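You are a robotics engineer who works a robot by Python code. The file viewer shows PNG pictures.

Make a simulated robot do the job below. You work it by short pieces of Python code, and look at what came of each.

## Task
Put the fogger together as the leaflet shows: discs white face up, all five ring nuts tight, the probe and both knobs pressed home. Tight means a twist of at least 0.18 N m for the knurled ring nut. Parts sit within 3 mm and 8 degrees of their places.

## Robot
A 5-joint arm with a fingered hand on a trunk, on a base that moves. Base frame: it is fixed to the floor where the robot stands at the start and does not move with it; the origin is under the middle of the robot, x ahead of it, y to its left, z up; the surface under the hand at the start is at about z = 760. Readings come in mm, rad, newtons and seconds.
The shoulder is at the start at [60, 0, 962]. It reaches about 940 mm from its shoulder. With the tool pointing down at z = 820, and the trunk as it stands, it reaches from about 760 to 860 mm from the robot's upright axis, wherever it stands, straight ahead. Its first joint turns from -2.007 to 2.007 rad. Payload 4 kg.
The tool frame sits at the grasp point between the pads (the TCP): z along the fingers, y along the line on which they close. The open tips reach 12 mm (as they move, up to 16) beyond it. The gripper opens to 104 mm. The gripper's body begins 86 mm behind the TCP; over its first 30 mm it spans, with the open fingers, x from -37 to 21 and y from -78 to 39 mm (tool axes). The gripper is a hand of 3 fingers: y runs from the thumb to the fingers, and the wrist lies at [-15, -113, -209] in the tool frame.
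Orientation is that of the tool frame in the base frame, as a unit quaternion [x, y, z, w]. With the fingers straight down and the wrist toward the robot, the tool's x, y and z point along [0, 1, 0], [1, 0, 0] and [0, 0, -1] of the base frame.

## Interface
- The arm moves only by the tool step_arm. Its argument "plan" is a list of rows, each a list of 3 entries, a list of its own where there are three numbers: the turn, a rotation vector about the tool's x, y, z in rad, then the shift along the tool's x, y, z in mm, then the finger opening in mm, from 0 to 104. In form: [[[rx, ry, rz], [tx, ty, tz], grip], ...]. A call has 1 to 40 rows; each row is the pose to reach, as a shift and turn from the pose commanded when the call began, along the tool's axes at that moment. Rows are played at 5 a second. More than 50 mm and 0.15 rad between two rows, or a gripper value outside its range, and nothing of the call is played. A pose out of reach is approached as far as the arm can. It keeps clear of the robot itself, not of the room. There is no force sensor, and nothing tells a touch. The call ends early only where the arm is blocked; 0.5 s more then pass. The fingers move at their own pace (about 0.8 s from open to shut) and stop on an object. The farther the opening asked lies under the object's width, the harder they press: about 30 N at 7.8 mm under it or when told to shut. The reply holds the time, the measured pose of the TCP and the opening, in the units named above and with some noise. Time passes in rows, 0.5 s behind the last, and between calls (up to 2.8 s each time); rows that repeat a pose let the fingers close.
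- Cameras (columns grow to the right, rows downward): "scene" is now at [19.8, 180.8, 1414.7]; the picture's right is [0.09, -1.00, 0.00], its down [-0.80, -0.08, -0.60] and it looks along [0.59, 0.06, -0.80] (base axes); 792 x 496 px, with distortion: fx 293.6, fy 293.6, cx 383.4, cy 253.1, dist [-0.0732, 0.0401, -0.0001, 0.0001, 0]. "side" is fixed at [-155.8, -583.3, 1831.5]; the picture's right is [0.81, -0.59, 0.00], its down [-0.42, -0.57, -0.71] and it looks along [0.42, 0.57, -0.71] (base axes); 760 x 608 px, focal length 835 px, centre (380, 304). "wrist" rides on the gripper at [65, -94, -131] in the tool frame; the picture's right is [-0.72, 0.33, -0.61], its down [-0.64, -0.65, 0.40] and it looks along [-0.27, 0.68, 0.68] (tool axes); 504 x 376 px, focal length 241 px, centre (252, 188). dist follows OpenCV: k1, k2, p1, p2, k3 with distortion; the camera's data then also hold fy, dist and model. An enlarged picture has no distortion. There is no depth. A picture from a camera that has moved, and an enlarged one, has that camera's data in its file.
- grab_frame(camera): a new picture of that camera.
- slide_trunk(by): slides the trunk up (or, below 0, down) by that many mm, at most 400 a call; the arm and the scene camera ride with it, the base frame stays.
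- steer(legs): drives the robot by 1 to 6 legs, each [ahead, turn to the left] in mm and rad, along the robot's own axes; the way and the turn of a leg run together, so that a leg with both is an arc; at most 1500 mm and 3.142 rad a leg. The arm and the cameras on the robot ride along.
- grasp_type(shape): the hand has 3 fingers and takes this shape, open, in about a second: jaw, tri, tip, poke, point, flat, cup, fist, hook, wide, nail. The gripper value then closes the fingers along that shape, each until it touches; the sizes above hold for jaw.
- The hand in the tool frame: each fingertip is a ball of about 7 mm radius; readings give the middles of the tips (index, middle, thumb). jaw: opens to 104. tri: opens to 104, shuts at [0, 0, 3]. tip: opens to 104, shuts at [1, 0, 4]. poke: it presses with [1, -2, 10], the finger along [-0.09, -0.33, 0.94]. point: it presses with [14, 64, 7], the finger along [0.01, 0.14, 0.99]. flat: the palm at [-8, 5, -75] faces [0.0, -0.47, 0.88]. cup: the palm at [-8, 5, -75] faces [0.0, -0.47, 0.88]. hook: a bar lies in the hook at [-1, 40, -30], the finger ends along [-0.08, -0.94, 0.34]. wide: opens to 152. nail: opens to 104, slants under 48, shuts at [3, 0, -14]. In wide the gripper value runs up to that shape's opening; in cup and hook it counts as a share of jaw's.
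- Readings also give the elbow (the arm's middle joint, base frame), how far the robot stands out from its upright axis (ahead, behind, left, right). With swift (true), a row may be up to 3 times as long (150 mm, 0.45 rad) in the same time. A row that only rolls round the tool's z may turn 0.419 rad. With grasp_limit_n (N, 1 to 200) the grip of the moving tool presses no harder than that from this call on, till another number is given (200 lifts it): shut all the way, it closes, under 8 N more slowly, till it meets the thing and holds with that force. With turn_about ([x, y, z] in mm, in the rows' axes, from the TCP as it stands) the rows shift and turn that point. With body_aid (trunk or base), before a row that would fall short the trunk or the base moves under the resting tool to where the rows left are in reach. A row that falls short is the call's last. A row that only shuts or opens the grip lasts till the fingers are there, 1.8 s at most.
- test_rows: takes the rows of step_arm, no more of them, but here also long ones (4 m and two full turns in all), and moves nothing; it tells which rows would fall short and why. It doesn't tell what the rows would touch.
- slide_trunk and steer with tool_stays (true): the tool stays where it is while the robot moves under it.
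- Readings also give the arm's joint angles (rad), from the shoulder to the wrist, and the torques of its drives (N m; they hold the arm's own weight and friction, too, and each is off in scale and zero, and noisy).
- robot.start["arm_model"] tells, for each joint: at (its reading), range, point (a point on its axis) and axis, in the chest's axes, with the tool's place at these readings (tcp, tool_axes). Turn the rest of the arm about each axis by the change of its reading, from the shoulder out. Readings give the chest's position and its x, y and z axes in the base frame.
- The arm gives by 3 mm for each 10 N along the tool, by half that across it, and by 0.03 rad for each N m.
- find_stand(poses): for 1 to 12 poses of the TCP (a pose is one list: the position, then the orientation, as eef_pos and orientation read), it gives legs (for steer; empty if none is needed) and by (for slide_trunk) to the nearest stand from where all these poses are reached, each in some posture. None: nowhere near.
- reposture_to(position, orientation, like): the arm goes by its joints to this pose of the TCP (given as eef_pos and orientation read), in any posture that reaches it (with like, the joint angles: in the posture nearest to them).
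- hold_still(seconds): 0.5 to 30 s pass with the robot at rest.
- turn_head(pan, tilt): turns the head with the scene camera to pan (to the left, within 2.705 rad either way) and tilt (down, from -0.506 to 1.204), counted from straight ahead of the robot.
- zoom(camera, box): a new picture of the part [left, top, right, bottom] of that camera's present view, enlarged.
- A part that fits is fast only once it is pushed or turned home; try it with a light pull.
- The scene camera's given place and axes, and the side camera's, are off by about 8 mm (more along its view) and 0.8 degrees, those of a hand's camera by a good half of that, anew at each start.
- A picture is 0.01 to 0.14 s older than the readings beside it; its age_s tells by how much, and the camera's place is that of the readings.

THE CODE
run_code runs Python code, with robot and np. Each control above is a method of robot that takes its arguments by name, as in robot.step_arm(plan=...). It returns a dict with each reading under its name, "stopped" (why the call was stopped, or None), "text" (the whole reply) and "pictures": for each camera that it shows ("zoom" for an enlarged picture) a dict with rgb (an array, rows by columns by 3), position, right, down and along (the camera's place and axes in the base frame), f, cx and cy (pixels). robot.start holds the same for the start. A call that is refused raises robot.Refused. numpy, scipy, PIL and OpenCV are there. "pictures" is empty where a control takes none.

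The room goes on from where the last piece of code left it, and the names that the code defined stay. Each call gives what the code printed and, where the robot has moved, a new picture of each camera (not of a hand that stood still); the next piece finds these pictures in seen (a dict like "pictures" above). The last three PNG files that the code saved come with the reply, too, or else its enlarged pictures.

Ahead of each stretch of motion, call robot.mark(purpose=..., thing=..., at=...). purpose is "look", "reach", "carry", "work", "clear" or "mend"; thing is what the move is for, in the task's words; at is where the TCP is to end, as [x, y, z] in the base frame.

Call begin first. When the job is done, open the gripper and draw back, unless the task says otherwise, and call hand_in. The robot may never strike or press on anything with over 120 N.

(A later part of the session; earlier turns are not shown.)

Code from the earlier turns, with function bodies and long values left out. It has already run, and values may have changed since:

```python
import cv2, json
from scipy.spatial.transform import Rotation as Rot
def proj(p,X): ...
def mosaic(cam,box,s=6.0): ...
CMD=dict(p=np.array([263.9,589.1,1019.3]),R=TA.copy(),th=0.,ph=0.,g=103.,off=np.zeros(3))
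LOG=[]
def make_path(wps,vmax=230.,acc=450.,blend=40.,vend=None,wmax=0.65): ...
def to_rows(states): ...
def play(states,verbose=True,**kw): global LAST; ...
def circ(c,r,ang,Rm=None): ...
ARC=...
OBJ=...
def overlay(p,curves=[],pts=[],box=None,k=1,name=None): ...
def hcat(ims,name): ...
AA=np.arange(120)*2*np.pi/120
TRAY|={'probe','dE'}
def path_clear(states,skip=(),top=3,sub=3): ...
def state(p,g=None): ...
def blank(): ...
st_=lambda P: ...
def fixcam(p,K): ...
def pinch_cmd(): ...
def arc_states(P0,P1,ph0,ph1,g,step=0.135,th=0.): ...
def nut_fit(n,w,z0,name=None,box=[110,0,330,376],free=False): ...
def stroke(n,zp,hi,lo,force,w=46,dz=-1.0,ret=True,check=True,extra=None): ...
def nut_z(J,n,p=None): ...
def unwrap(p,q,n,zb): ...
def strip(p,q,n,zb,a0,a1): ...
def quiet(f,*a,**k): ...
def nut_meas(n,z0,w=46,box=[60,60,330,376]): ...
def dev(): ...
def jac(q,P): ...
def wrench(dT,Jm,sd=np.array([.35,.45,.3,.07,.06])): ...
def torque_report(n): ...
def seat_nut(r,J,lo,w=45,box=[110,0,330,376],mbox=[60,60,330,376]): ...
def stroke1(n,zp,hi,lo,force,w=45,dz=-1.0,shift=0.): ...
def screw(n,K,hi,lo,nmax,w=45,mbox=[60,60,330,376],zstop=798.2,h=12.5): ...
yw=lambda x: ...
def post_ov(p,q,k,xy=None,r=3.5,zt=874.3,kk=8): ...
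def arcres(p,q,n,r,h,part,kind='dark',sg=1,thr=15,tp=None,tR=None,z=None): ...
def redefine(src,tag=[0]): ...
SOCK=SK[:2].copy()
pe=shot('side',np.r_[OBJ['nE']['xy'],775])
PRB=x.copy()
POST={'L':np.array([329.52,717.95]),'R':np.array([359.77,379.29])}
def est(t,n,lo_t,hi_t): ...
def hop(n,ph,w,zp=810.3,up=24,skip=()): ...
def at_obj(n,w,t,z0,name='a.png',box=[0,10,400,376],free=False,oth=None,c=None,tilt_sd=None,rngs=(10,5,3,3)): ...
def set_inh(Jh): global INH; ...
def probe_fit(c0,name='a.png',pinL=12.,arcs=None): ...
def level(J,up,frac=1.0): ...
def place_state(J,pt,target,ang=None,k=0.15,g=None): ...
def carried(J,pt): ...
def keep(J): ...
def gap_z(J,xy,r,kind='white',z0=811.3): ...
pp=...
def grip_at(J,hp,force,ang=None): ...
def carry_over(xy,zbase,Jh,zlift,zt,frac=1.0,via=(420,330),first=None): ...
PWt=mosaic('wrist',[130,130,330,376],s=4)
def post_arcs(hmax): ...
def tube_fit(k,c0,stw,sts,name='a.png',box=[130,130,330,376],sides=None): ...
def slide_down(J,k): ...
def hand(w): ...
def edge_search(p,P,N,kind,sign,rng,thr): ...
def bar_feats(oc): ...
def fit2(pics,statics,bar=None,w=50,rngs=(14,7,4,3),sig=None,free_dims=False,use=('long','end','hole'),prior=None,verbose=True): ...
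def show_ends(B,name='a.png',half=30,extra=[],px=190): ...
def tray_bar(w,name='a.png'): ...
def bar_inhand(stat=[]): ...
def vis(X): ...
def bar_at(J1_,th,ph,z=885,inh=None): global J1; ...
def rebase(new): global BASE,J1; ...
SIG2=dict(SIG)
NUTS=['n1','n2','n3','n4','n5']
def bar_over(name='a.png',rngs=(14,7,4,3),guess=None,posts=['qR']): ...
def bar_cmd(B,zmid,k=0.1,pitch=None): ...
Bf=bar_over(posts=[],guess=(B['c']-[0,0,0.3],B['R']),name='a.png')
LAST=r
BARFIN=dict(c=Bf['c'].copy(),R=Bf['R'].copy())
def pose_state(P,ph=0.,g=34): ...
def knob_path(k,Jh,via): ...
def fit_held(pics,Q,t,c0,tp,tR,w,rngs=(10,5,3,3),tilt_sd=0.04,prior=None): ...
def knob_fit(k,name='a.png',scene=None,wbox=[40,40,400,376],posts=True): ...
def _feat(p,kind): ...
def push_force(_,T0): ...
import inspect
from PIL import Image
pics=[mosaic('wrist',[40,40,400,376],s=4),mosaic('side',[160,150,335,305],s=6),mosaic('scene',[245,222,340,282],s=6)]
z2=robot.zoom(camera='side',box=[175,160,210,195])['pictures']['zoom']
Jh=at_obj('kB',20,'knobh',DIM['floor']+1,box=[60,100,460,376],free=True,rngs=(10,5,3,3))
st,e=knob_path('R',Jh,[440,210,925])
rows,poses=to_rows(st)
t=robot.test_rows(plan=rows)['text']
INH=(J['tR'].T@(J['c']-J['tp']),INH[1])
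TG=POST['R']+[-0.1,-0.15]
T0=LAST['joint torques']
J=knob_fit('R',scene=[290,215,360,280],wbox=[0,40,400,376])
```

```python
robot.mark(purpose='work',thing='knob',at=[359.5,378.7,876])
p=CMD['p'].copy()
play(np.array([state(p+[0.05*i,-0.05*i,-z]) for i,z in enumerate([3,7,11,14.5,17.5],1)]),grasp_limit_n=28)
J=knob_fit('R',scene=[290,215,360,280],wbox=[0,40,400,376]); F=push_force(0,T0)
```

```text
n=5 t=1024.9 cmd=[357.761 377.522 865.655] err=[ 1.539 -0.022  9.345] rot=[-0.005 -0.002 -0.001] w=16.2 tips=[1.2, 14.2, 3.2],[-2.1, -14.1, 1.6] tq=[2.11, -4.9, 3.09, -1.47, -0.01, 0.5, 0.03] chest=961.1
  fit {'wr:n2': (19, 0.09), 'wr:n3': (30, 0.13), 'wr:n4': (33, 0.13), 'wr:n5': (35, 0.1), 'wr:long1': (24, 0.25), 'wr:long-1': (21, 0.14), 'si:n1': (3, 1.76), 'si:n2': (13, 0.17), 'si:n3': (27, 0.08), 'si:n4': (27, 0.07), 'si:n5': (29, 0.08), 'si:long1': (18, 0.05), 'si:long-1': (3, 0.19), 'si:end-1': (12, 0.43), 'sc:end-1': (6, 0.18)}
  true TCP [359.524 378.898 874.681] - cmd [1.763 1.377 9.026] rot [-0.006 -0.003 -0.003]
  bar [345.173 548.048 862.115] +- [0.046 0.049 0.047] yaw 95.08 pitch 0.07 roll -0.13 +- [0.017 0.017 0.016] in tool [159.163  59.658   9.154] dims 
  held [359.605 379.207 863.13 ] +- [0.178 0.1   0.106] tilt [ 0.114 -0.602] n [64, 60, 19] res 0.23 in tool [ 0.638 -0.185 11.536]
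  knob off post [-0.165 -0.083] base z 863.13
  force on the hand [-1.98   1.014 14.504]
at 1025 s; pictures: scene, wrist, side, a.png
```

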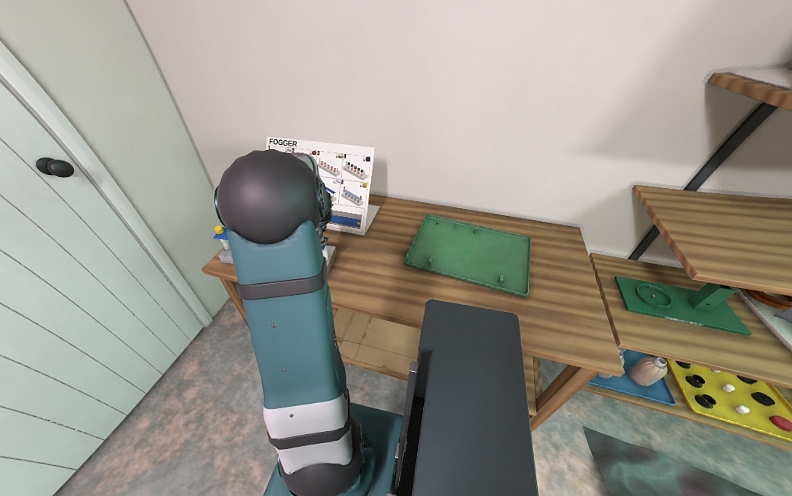

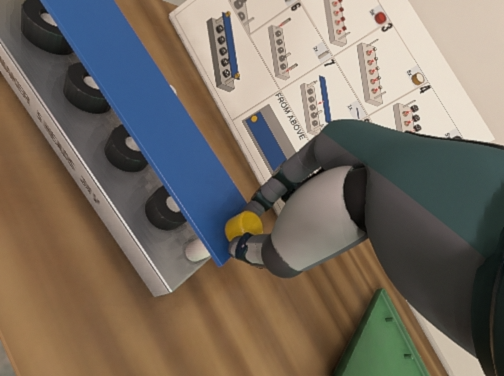

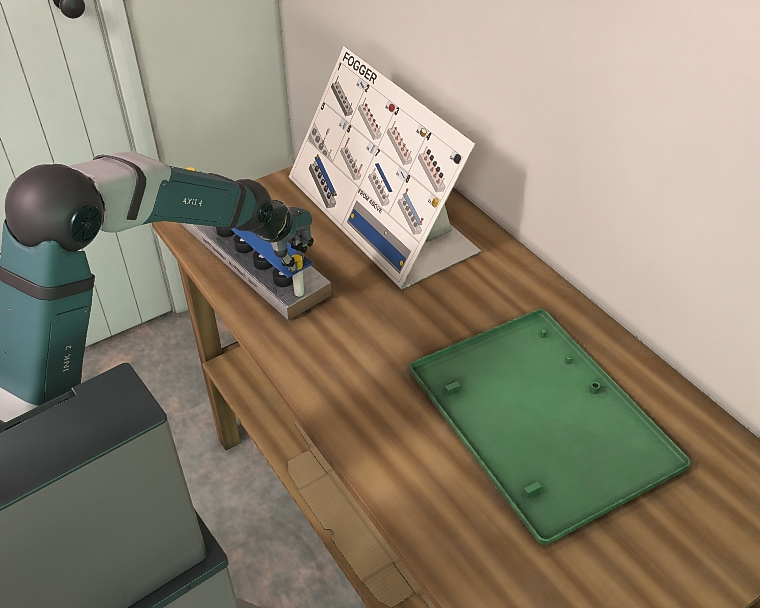

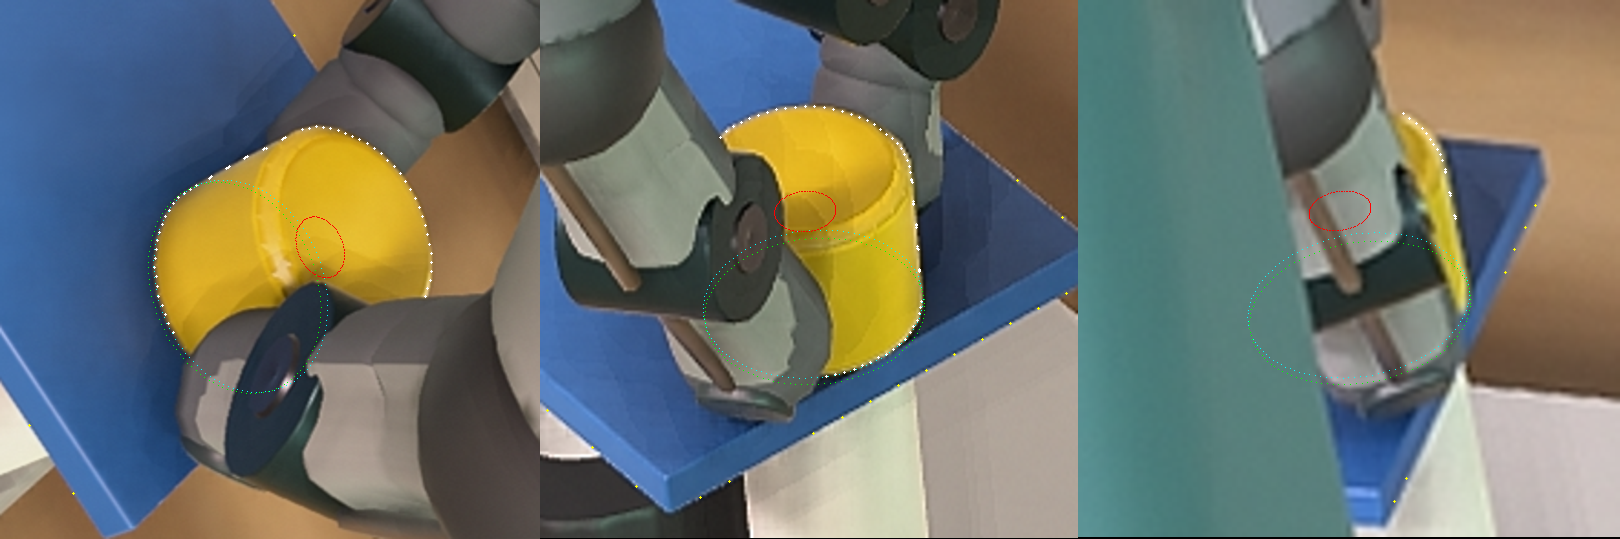

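```python
p=CMD['p'].copy()
play(np.array([state(p+[0,0,-2]),state(p+[0,0,-4])]))
J=knob_fit('R',scene=[290,215,360,280],wbox=[0,40,400,376]); F=push_force(0,T0)
```

```text
n=2 t=1025.6 cmd=[357.761 377.522 861.655] err=[ 1.139  0.178 12.845] rot=[-0.01  -0.002 -0.004] w=16.1 tips=[1.2, 14.2, 3.2],[-3.3, -13.3, 2.4] tq=[1.13, -1.25, 3.01, 2.26, 0.03, 1.71, -0.01] chest=961.0
  fit {'wr:n2': (19, 0.09), 'wr:n3': (30, 0.14), 'wr:n4': (33, 0.11), 'wr:n5': (35, 0.1), 'wr:long1': (24, 0.29), 'wr:long-1': (21, 1.07), 'si:n1': (3, 1.34), 'si:n2': (11, 0.14), 'si:n3': (27, 0.05), 'si:n4': (27, 0.07), 'si:n5': (29, 0.08), 'si:long1': (17, 0.27), 'si:long-1': (3, 0.88), 'si:end-1': (10, 0.34), 'sc:end-1': (4, 0.05)}
  true TCP [359.76  378.92  873.799] - cmd [ 1.999  1.399 12.144] rot [-0.008 -0.002 -0.004]
  bar [345.164 548.051 862.119] +- [0.047 0.049 0.048] yaw 95.08 pitch 0.07 roll -0.14 +- [0.017 0.017 0.016] in tool [159.19   59.492   8.591] dims 
  held [359.653 379.248 863.053] +- [0.175 0.106 0.109] tilt [ 0.263 -0.443] n [63, 60, 19] res 0.22 in tool [ 0.694 -0.339 10.723]
  knob off post [-0.117 -0.042] base z 863.05
  force on the hand [ 0.647  0.384 20.91 ]
at 1026 s; pictures: scene, wrist, side, a.png
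```

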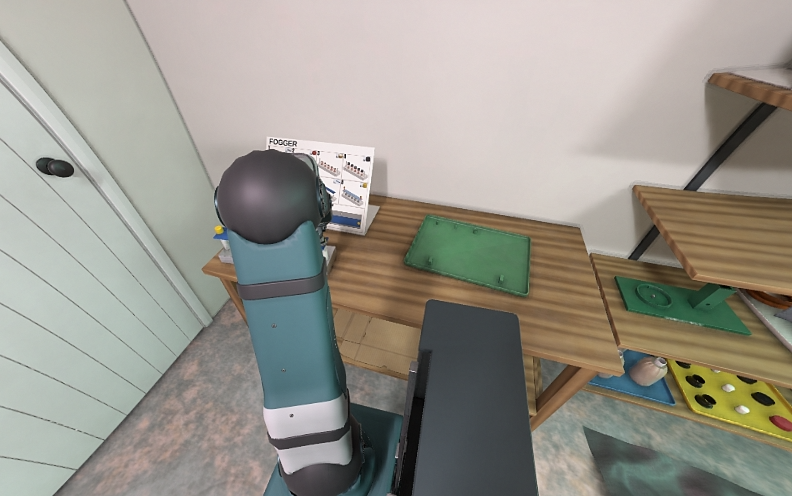

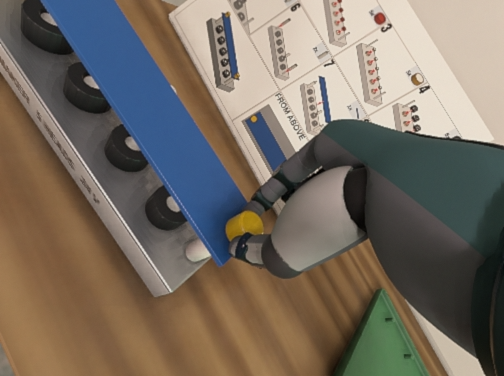

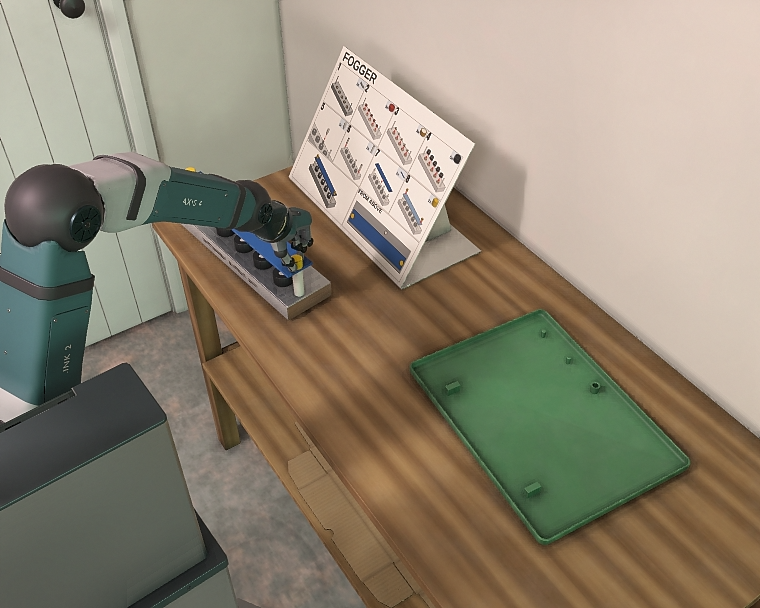

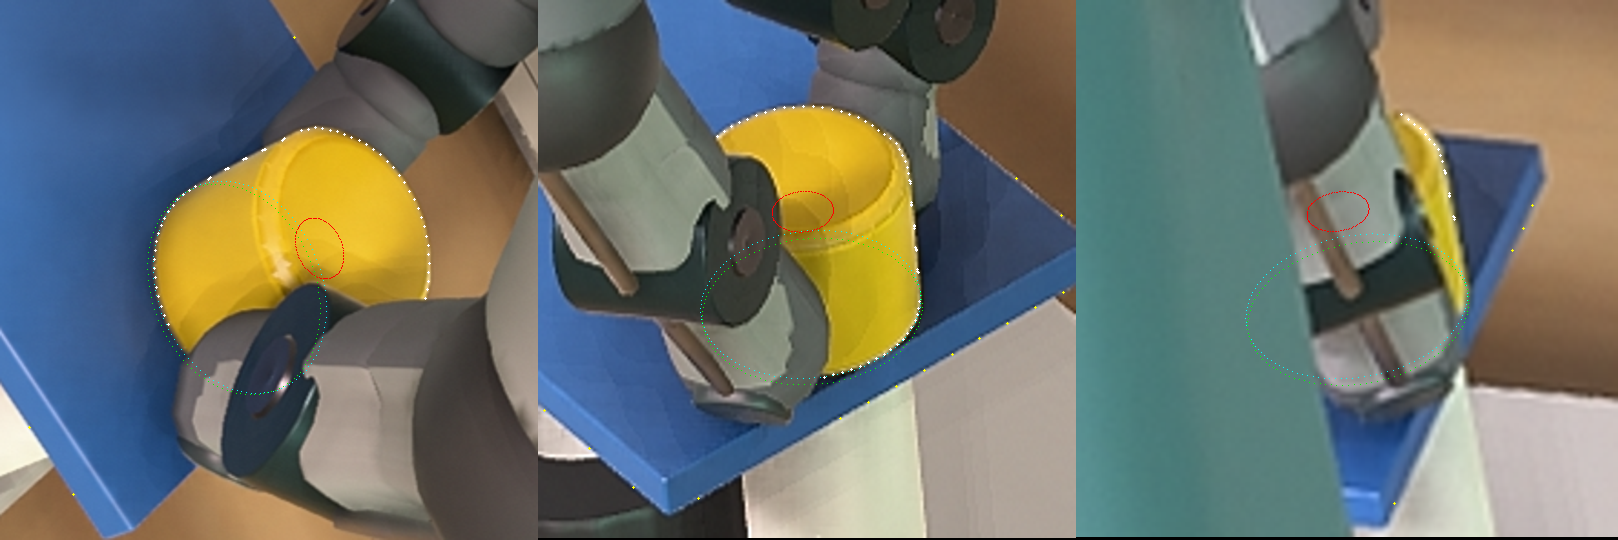

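```python
p=CMD['p'].copy()
play(np.array([state(np.r_[p[:2],867.]),state(np.r_[p[:2],872.]),state(np.r_[p[:2],875.5]),state(np.r_[p[:2],877.8])]))
J=knob_fit('R',scene=[290,215,360,280],wbox=[0,40,400,376]); F=push_force(0,T0)
```

```text
n=4 t=1026.5 cmd=[357.761 377.522 877.8  ] err=[ 0.639  0.578 -1.1  ] rot=[ 0.005 -0.001 -0.004] w=15.9 tips=[1.2, 14.2, 3.2],[-1.9, -14.2, 2.3] tq=[0.87, -18.14, 2.85, -10.32, 0.03, -1.38, 0.28] chest=960.2
  fit {'wr:n2': (19, 0.1), 'wr:n3': (29, 0.09), 'wr:n4': (32, 0.05), 'wr:n5': (35, 0.07), 'wr:long1': (24, 0.26), 'wr:long-1': (21, 0.07), 'si:n2': (17, 0.17), 'si:n3': (27, 0.11), 'si:n4': (27, 0.08), 'si:n5': (29, 0.09), 'si:long1': (20, 0.16), 'si:end-1': (14, 0.57), 'sc:end-1': (6, 0.11)}
  true TCP [359.479 379.043 875.72 ] - cmd [ 1.718  1.522 -2.08 ] rot [ 0.002 -0.002 -0.004]
  bar [345.184 548.047 862.118] +- [0.046 0.049 0.047] yaw 95.09 pitch 0.07 roll -0.13 +- [0.017 0.017 0.016] in tool [158.997  59.78    9.887] dims 
  held [359.513 379.19  863.122] +- [0.175 0.101 0.112] tilt [-0.015 -0.347] n [63, 60, 26] res 0.28 in tool [ 0.533 -0.227 12.585]
  knob off post [-0.257 -0.1  ] base z 863.12
  force on the hand [  3.302   0.987 -10.392]
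at 1027 s; pictures: scene, wrist, side, a.png
```

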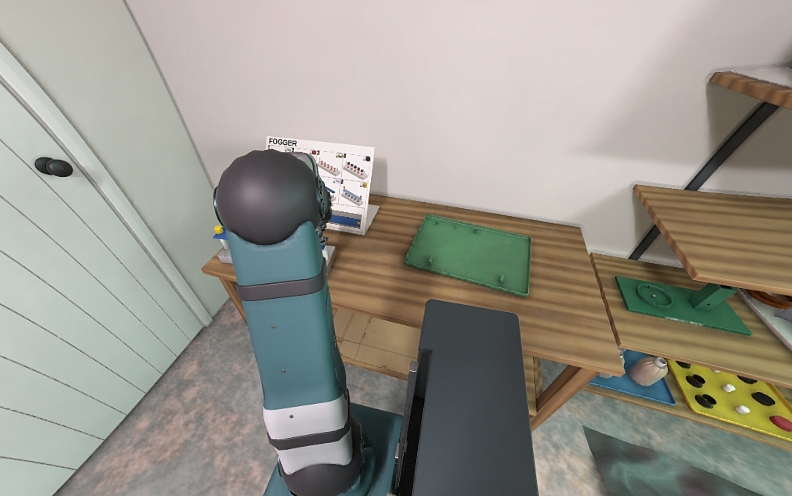

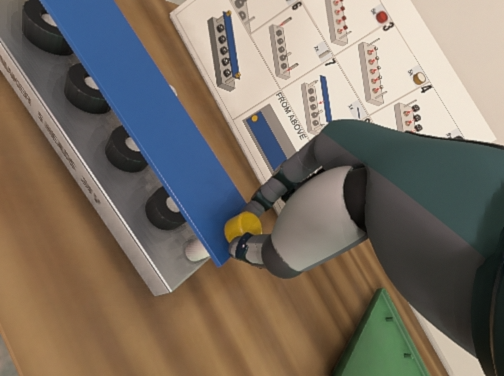

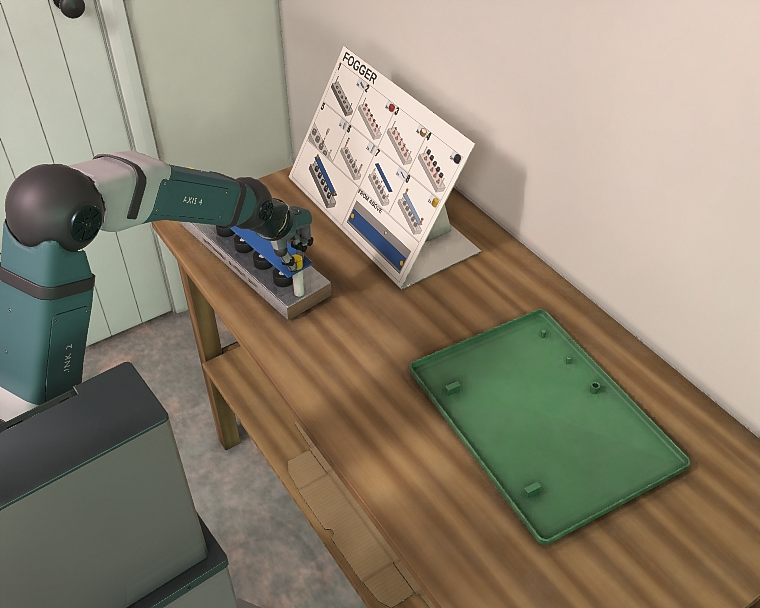

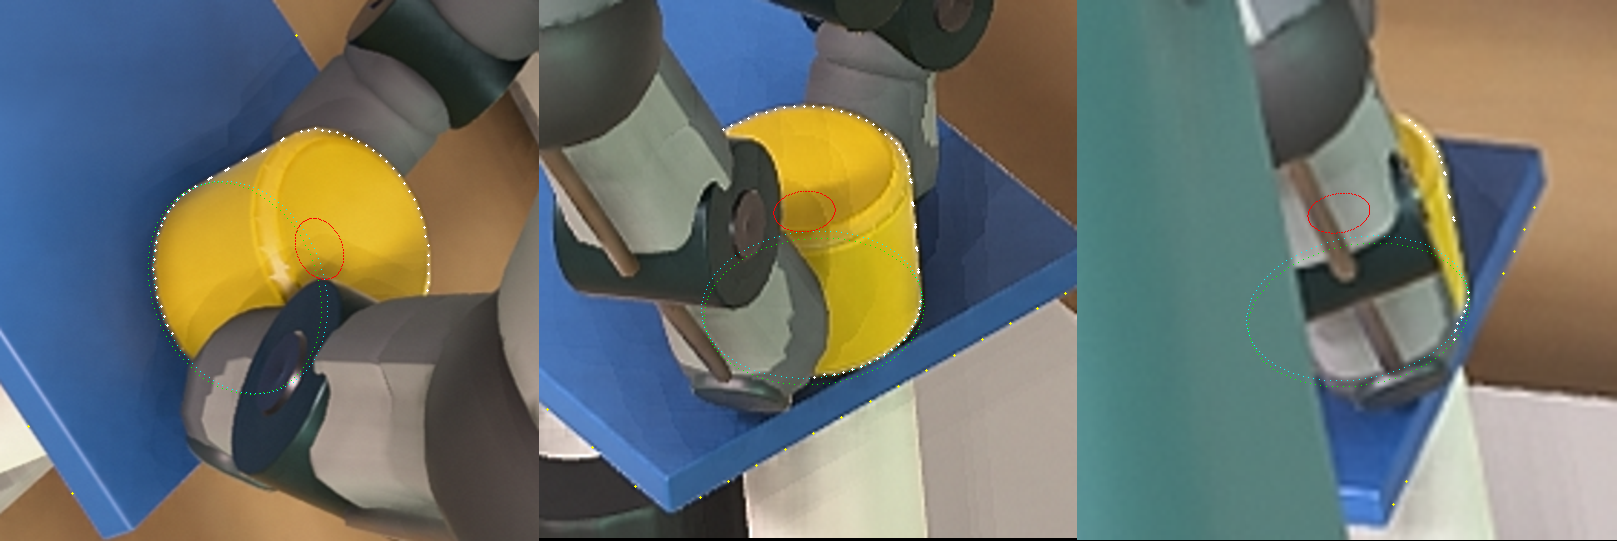

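```python
p=CMD['p'].copy(); WHELD=0
save=dict(CMD)
head=np.array([state(np.r_[p[:2],877.],32),state(np.r_[p[:2],878.],32)])
CMD.update(p=head[-1][:3],g=32.)
st=make_path([dict(p=[p[0],p[1],925],g=40,v=90,b=18),dict(p=[400,150,970],g=104)])
CMD.update(save)
st=np.vstack([head,st]); rows,poses=to_rows(st); t=robot.test_rows(plan=rows)['text']; print(t[:300]); print(np.round(st[:,[0,1,2,5]]).tolist())
if t.startswith('every row'):
    robot.mark(purpose='clear',thing='knob',at=[400,150,970])
    play(st)
```

```text
every row is in reach
fingertips at the last pose, as now bent (base frame): [[416.0, 153.0, 969.0], [398.0, 144.0, 1030.0], [388.0, 149.0, 969.0]]
[[358.0, 378.0, 877.0, 32.0], [358.0, 378.0, 878.0, 32.0], [358.0, 378.0, 886.0, 33.0], [358.0, 378.0, 903.0, 36.0], [358.0, 375.0, 919.0, 40.0], [361.0, 361.0, 928.0, 45.0], [365.0, 339.0, 933.0, 51.0], [372.0, 301.0, 940.0, 62.0], [380.0, 260.0, 948.0, 73.0], [387.0, 218.0, 957.0, 85.0], [394.0, 180.0, 964.0, 95.0], [399.0, 158.0, 968.0, 102.0], [400.0, 150.0, 970.0, 104.0]]
n=13 t=1030.2 cmd=[400. 150. 970.] err=[-0.5  0.6  1.6] rot=[-0.001  0.001  0.   ] w=96.7 tips=[0.3, 58.5, 2.7],[-0.3, -59.6, 1.6] tq=[1.06, -11.53, 2.5, -7.84, 0.04, -1.07, 0.16] chest=960.5
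at 1030 s; pictures: scene, wrist, side
```

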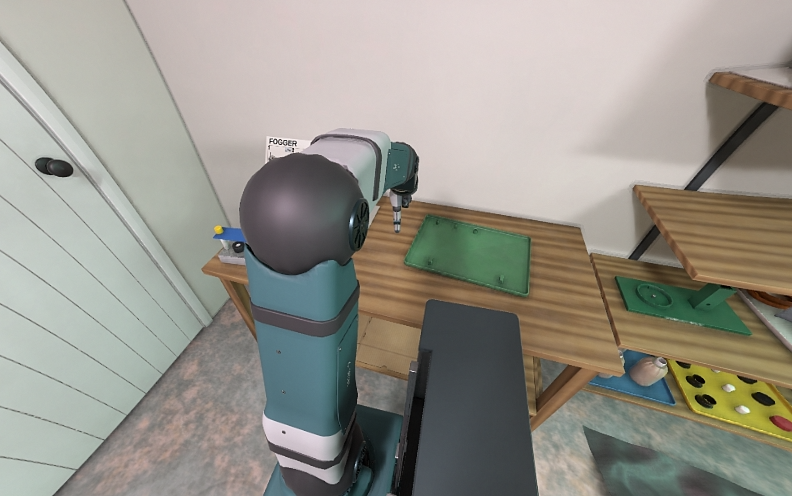

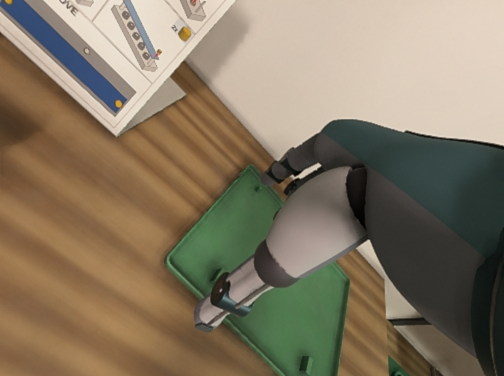

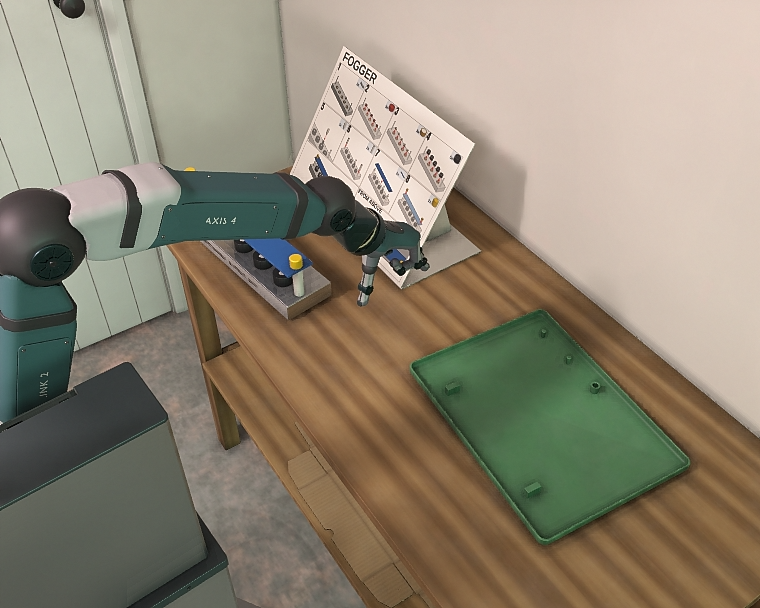

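```python
ims=[]
for cam,box in [('side',[225,228,335,320]),('side',[275,245,320,300]),('scene',[205,220,255,270])]:
    z=robot.zoom(camera=cam,box=box)['pictures']['zoom']
    im=Image.fromarray(z['rgb']); ims.append(im.resize((int(im.width*620/im.height),620),Image.LANCZOS))
hcat(ims,'a.png')
# height of the right knob now, from the side camera alone, on the post's axis
pw=mosaic('wrist',[0,0,200,150],s=3); ps=mosaic('side',[225,228,335,320],s=6)
K=fit2([pw,ps],dict(side=NUTS[2:]),bar=(BARFIN['c'],BARFIN['R']),w=97,sig=SIG2,prior=lambda c,R,tp,tR: np.r_[(c-BARFIN['c'])/0.05,Rot.from_matrix(R@BARFIN['R'].T).as_rotvec()/0.0003],rngs=(14,7,4,3),use=('long','end'))
q=K['Q'][1]; c=np.r_[POST['R'],863.1]; m=proj(q,c+[0,0,8])
hcat([overlay(ps,[(proj(q,circ(c,11,AA)),'cyan'),(proj(q,circ(c+[0,0,16.4],11,AA)),'cyan')],[],box=(m[0]-70,m[1]-70,m[0]+70,m[1]+70),k=4)],'b.png')
```

```text
fit {'si:n3': (27, 0.16), 'si:n4': (27, 0.12), 'si:n5': (29, 0.11), 'si:long1': (18, 0.15), 'si:long-1': (11, 0.18), 'si:end-1': (14, 0.46)}
  true TCP [399.431 151.378 972.222] - cmd [-0.569  1.378  2.222] rot [-0.002 -0.001 -0.001]
  bar [345.184 548.047 862.118] +- [0.047 0.049 0.048] yaw 95.08 pitch 0.07 roll -0.13 +- [0.017 0.017 0.017] in tool [401.2   -47.797  95.739] dims
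at 1034 s; pictures: b.png
```

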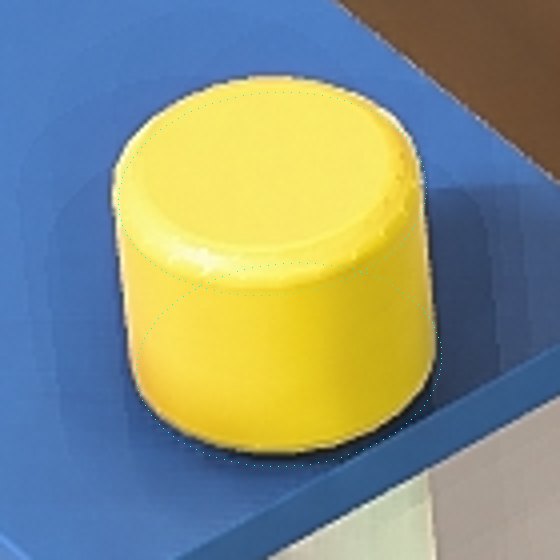

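```python
p_old=J['pics'][1]; print(p_old.keys() if hasattr(p_old,'keys') else type(p_old))
p_new=mosaic('side',[160,150,335,305],s=6)
print(p_old['rgb'].shape,p_new['rgb'].shape,p_old['f'],p_new['f'],p_old['cx'],p_new['cx'],p_old['along'],p_new['along'])
qq=J['Q'][1]; m=proj(qq,np.r_[POST['R'],871.]); x0,y0=int(m[0])-70,int(m[1])-70
A=p_old['rgb'][y0:y0+140,x0:x0+140]; B=p_new['rgb'][y0:y0+140,x0:x0+140]
up=lambda a: Image.fromarray(np.ascontiguousarray(a).astype(np.uint8)).resize((560,560),Image.BICUBIC)
hcat([up(A),up(B),up((A.astype(int)+B)//2)],'b.png')
def yel(a): a=a.astype(float); return a[...,0]-a[...,2]
for col in (70,80,90):
    for nm,a in(('old',A),('new',B)):
        v=yel(a)[:,col-1:col+2].mean(1); g=np.gradient(v); i=np.argmax(g[:60]); j=80+np.argmin(g[80:])
        f=lambda k: k+0.5*(g[k-1]-g[k+1])/(g[k-1]-2*g[k]+g[k+1])
        print(col,nm,round(f(i),2),round(f(j),2))
```

```text
dict_keys(['position', 'right', 'down', 'along', 'f', 'cx', 'cy', 'age_s', 'rgb', 'cam', '_dark', '_bar', '_yel'])
(930, 1050, 3) (930, 1050, 3) 5011.200000000001 5011.200000000001 1319.9897487076107 1319.9897487076107 [ 0.419  0.571 -0.706] [ 0.419  0.571 -0.706]
70 old 22.62 124.19
70 new 18.82 112.47
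80 old 23.85 115.35
80 new 20.09 111.38
90 old 27.39 112.22
90 new 23.8 108.19
at 1036 s; pictures: b.png
```

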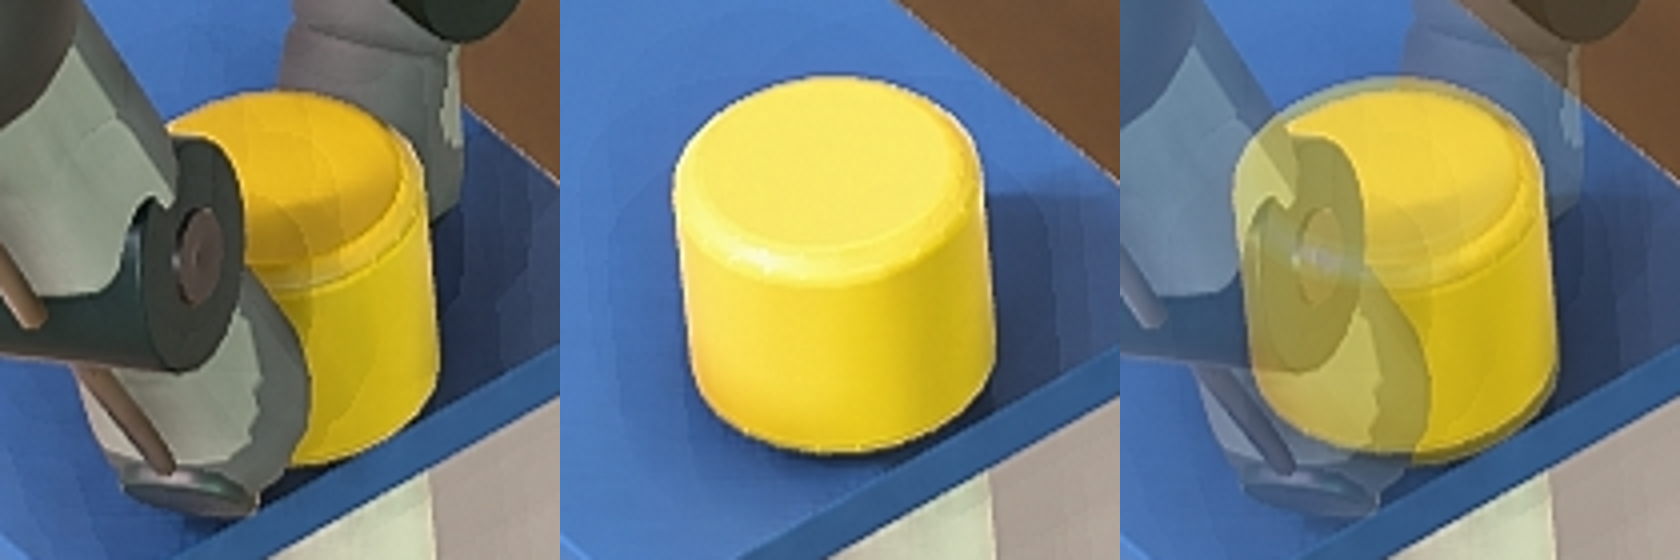

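```python
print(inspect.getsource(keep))
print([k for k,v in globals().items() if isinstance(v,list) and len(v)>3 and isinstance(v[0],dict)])
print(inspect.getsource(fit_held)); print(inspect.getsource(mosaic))
blank()
```

```text
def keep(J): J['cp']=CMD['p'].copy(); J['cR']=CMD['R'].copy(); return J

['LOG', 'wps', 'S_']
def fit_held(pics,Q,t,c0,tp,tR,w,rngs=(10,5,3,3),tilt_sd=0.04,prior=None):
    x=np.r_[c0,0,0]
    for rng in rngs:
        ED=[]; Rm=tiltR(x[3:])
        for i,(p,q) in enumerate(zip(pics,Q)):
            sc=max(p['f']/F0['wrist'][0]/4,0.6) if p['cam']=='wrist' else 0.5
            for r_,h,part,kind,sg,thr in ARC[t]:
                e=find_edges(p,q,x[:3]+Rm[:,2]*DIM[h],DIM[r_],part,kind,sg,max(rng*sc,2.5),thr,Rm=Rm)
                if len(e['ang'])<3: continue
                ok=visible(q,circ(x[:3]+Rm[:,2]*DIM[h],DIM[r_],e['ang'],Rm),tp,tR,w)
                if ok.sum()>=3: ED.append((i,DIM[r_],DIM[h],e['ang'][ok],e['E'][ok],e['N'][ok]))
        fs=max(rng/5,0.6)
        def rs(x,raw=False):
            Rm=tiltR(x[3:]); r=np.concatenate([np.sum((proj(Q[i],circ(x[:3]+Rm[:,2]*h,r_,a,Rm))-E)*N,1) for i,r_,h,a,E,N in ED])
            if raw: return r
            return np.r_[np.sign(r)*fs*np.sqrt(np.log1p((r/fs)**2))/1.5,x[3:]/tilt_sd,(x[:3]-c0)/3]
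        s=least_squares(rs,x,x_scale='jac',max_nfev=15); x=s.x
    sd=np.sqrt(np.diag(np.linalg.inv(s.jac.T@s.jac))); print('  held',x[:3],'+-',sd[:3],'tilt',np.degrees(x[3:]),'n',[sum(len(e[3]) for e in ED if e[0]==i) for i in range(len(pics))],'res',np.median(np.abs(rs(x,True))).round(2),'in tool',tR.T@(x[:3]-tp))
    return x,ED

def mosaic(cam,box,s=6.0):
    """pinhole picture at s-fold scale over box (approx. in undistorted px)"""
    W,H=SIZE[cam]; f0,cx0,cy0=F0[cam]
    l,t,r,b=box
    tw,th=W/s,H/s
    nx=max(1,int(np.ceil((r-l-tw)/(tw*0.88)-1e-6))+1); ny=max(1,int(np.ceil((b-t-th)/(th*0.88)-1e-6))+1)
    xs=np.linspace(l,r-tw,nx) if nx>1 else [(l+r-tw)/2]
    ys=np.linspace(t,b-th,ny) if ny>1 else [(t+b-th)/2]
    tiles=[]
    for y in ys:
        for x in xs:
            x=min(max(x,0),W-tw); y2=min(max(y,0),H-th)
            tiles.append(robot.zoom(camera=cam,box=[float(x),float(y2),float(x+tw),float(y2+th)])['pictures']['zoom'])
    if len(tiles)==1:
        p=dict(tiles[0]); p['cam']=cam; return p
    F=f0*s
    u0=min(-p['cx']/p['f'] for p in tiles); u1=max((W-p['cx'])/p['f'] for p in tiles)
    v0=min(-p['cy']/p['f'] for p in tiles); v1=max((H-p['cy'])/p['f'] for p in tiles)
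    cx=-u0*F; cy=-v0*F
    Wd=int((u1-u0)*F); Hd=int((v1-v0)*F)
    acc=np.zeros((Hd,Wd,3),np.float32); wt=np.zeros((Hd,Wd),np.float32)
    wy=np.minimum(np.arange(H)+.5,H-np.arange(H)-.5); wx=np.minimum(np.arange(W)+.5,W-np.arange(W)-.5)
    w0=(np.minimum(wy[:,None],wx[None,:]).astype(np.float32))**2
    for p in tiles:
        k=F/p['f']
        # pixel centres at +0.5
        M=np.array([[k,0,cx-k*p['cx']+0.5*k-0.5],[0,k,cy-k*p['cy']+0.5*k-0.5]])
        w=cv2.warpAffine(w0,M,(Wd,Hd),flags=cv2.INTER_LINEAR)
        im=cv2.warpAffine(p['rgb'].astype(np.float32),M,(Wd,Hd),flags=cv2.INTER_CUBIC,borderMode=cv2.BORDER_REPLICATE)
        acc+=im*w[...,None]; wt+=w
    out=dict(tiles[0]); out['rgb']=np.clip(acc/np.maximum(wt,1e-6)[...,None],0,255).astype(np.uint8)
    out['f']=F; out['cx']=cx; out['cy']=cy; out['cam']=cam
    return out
at 1036 s; pictures: a.png
```

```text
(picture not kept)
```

```python
def warp_to(p,ref,box):
    k=ref['f']/p['f']; M=np.array([[k,0,ref['cx']-k*p['cx']+0.5*k-0.5-box[0]],[0,k,ref['cy']-k*p['cy']+0.5*k-0.5-box[1]]])
    im=p['rgb'].astype(np.float32)
    if k<0.7: im=cv2.GaussianBlur(im,(0,0),0.35/k)
    return np.clip(cv2.warpAffine(im,M,(box[2],box[3]),flags=cv2.INTER_CUBIC),0,255).astype(np.uint8)
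ref=pics[1]; m=proj(J['Q'][1],np.r_[POST['L'],871.]); bx=(int(m[0])-60,int(m[1])-60,120,120)
S3=[warp_to(p,ref,bx) for p in (pics[1],z2,p_new)]
hcat([up(a) for a in S3],'b.png')
for col in (62,70,78):
    for nm,a in zip(('t1006','t1011','now'),S3):
        v=yel(a)[:,col-1:col+2].mean(1); g=np.gradient(v); i=np.argmax(g[:50]); j=70+np.argmin(g[70:-1])
        f=lambda k: k+0.5*(g[k-1]-g[k+1])/(g[k-1]-2*g[k]+g[k+1])
        print(col,nm,round(f(i),2),round(f(j),2))
```

```text
62 t1006 17.7 107.91
62 t1011 14.29 96.47
62 now 14.26 77.83
70 t1006 18.77 98.75
70 t1011 15.18 95.41
70 now 15.21 106.83
78 t1006 21.78 96.64
78 t1011 18.07 93.19
78 now 18.11 82.1
at 1036 s; pictures: b.png
```

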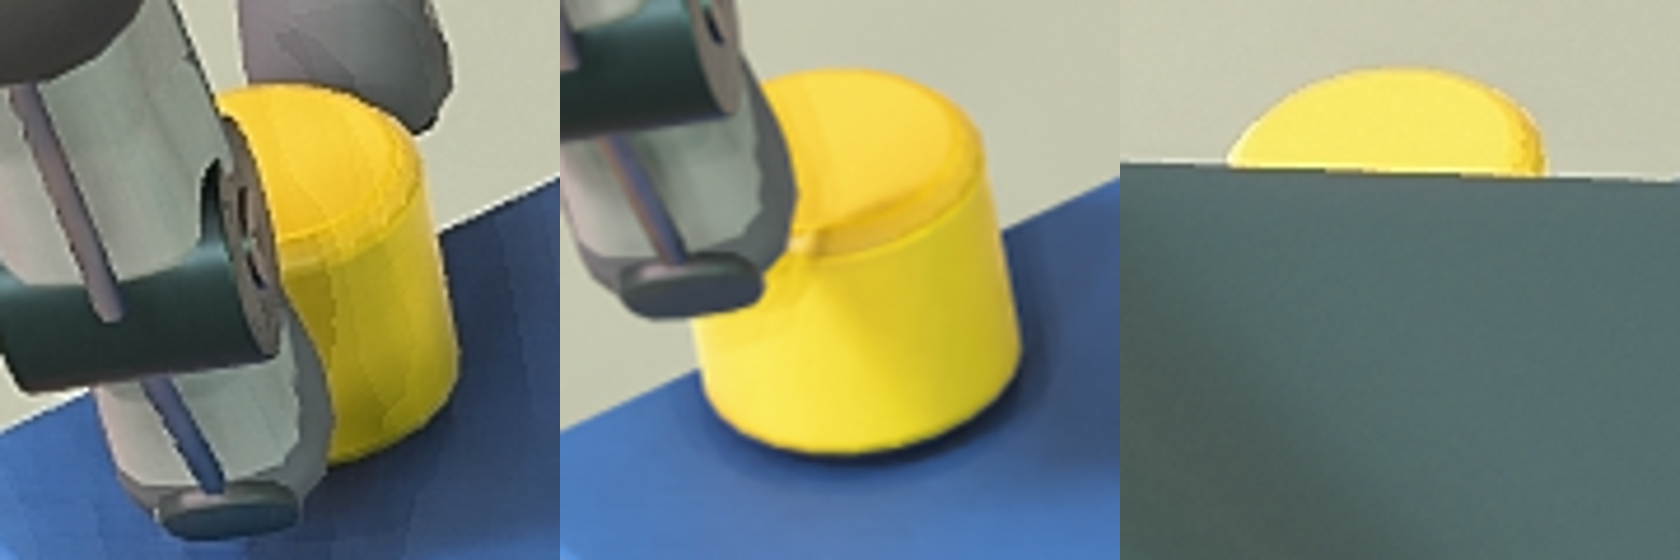

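```python
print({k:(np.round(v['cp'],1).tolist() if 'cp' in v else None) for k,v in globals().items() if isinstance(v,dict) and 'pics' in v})
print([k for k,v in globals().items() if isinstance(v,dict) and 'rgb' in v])
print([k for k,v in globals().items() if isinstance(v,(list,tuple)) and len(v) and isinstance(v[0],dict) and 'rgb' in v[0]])
print({k:v for k,v in OBJ.items() if k in('sock','pr','probe','prb','p','P') or 'pro' in str(v['t'])})
sx=[v for k,v in OBJ.items() if 'sock' in k or 'sock' in v['t']]; print(sx)
import os; print([(f,int(os.path.getmtime(f))) for f in os.listdir('.') if f.endswith(('.png','.npy','.pkl','.npz'))])
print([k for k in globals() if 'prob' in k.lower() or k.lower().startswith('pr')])
blank()
```

```text
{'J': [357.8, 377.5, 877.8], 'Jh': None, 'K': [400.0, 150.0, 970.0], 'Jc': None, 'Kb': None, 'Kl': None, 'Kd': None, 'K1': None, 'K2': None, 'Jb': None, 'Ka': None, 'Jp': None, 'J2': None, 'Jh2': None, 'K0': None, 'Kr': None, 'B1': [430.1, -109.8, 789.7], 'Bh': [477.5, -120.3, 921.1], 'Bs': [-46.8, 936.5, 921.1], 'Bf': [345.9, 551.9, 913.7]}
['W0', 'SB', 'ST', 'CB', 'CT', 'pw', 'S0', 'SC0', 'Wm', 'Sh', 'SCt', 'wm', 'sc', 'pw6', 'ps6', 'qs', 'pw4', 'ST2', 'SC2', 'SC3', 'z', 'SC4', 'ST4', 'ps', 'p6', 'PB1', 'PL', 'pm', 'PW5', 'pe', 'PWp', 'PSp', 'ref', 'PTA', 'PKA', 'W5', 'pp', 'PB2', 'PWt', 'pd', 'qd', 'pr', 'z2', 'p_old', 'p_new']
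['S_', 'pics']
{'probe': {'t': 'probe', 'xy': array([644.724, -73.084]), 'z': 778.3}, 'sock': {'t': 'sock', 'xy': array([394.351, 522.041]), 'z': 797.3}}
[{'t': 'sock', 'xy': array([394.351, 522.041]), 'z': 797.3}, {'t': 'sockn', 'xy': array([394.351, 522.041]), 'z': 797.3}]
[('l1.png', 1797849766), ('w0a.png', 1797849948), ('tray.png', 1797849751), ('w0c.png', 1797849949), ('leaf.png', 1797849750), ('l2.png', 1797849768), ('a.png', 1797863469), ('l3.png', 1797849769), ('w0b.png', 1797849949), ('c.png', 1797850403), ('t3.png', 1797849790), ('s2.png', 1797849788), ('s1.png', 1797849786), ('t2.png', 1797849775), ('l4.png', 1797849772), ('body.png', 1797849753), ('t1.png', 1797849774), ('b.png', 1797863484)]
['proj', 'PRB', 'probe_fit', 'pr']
at 1036 s; pictures: a.png
```

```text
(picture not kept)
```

```python
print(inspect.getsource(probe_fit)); print('PRB',PRB if not isinstance(PRB,dict) else {k:v for k,v in PRB.items() if k not in('pics','ED','Q')})
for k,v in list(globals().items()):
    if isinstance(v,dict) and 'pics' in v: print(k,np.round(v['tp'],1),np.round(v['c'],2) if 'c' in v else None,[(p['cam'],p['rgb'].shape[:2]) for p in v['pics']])
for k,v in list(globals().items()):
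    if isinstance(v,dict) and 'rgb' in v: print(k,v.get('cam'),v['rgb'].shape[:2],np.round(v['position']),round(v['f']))
for i,L in enumerate(LOG):
    if np.linalg.norm(L['cp'][:2]-OBJ['sock']['xy'])<30 and L['time_s']>700: print(i,L['time_s'],np.round(L['cp'],1),L['eef_pos'],L['width'],L['joint torques'])
print(ARC['probe'],ARC.get('probeh'))
blank()
```

```text
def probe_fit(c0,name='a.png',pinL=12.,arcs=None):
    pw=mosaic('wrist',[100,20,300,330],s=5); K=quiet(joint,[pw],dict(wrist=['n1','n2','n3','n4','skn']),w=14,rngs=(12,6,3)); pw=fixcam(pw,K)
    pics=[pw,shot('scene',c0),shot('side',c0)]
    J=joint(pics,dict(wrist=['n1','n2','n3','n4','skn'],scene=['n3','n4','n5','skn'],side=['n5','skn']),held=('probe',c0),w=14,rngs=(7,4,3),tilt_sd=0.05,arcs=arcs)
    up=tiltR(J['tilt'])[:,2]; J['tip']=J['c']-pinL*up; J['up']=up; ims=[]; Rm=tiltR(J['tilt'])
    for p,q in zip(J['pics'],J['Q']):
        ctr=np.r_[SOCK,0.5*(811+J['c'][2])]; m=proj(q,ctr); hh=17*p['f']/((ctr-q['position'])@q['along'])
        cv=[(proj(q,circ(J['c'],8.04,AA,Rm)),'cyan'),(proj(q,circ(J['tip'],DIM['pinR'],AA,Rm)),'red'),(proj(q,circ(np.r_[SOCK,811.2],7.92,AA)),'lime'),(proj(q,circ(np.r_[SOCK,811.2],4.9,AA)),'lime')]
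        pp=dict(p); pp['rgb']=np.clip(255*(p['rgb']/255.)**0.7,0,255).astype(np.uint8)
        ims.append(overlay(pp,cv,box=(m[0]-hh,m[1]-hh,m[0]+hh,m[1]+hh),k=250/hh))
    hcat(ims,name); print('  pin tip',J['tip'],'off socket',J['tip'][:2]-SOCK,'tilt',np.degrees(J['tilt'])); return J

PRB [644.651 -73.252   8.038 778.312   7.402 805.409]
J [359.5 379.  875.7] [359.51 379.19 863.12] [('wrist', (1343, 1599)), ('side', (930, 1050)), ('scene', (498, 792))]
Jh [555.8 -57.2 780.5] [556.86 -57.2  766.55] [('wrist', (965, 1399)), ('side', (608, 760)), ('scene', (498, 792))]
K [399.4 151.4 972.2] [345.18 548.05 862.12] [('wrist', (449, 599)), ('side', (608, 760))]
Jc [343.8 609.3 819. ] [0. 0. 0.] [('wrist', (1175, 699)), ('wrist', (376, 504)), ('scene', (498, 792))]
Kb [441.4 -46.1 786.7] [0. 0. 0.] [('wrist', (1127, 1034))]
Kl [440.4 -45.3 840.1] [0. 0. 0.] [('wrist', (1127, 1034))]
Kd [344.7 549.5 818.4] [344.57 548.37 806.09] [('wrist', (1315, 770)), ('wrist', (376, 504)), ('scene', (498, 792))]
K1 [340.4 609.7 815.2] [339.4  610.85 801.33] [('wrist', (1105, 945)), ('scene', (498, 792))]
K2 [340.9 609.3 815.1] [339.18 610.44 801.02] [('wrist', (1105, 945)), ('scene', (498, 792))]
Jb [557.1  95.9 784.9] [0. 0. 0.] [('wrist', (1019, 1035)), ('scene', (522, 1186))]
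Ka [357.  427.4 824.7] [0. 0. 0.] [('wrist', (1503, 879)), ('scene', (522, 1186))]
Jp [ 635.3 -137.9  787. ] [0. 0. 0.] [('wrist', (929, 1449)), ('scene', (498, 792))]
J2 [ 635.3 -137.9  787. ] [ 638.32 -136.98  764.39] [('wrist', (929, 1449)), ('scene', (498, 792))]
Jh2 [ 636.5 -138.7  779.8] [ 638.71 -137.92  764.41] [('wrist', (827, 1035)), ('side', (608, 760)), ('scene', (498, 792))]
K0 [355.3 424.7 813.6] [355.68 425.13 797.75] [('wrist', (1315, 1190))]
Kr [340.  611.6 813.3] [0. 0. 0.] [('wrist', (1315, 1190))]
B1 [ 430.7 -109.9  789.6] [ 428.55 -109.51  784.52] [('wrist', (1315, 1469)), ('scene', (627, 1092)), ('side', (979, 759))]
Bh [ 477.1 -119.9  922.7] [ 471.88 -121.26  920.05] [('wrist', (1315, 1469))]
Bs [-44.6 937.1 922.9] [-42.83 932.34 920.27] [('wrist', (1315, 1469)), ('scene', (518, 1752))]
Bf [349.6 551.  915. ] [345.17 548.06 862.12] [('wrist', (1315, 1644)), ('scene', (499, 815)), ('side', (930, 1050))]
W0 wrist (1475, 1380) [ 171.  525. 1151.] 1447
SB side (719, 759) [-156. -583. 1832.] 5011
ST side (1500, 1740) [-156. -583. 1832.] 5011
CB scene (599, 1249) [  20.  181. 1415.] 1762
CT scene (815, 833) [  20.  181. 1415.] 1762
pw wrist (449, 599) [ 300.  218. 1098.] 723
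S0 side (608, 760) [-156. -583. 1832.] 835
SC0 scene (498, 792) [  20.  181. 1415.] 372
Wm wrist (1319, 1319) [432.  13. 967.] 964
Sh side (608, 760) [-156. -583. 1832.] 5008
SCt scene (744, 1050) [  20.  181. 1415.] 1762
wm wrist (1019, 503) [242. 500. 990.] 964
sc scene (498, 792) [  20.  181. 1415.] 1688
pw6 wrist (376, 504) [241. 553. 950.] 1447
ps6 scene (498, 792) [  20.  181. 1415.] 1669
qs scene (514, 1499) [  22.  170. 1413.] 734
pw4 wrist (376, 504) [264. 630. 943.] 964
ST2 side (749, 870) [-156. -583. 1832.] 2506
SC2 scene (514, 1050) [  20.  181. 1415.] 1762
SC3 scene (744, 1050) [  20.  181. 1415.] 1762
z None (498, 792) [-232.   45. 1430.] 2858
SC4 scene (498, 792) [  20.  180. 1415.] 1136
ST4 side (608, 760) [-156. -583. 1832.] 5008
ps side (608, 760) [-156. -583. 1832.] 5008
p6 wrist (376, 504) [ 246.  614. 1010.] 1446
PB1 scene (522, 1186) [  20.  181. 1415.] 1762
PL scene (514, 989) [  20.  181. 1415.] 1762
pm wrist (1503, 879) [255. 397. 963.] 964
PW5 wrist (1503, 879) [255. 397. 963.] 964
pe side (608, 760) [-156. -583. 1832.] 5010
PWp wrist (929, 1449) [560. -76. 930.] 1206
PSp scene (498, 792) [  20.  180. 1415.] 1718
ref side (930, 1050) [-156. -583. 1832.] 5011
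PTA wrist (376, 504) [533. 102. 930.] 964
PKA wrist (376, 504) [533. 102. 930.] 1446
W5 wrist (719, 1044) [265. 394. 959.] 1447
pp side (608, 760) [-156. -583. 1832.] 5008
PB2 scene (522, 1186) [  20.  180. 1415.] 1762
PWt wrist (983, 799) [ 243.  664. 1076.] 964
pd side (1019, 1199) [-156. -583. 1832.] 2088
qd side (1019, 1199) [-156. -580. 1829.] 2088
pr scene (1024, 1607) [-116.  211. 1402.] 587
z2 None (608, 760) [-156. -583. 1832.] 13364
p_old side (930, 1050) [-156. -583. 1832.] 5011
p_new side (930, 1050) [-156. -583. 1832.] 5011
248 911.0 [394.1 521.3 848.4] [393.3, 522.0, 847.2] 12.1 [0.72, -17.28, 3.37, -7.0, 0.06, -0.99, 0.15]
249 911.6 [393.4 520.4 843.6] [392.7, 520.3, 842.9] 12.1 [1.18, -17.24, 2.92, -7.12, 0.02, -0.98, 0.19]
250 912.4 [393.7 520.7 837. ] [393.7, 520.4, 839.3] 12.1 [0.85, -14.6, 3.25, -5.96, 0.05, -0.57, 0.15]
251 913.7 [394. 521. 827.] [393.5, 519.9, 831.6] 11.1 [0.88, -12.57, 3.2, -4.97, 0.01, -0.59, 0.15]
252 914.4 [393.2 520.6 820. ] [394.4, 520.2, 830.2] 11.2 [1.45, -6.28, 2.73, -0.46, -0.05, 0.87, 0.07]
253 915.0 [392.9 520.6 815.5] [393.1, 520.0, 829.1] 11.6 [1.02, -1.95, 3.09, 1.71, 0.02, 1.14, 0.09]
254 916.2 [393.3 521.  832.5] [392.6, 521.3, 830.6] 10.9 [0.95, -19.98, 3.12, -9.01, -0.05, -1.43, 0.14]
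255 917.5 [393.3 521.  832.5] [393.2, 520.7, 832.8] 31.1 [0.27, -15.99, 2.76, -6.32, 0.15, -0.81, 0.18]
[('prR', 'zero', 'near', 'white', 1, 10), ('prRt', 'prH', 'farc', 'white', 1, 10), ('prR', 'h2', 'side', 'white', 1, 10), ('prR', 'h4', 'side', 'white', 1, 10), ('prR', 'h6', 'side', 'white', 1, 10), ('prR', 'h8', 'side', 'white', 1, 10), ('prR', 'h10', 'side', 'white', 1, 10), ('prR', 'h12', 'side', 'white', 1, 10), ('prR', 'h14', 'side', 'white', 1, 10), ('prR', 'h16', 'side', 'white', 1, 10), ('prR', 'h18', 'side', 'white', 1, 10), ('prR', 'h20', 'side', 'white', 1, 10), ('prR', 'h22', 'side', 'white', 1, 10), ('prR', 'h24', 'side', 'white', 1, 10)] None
at 1036 s; pictures: a.png
```

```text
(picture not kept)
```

```python
print('SOCK',SOCK)
def show_probe(p,q,zb=811.2,hh_mm=24,gam=0.8):
    ctr=np.r_[SOCK,826.]; m=proj(q,ctr); hh=hh_mm*p['f']/((ctr-q['position'])@q['along'])
    cv=[(proj(q,circ(np.r_[SOCK,zb],8.04,AA)),'cyan'),(proj(q,circ(np.r_[SOCK,zb+27.1],7.4,AA)),'red'),(proj(q,circ(np.r_[SOCK,797.3],7.92,AA)),'lime')]
    pp_=dict(p); pp_['rgb']=np.clip(255*(p['rgb']/255.)**gam,0,255).astype(np.uint8)
    return overlay(pp_,cv,box=(m[0]-hh,m[1]-hh,m[0]+hh,m[1]+hh),k=260/hh)
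ims=[show_probe(pics[1],J['Q'][1]),show_probe(Bf['pics'][2],Bf['Q'][2]),show_probe(J['pics'][0],J['Q'][0])]
hcat(ims,'a.png')
Image.fromarray(PWt['rgb']).save('b.png')
hcat([Image.fromarray(pp['rgb']),Image.fromarray(pe['rgb'])],'c.png')
```

```text
SOCK [394.351 522.041]
at 1036 s; pictures: a.png, b.png, c.png
```

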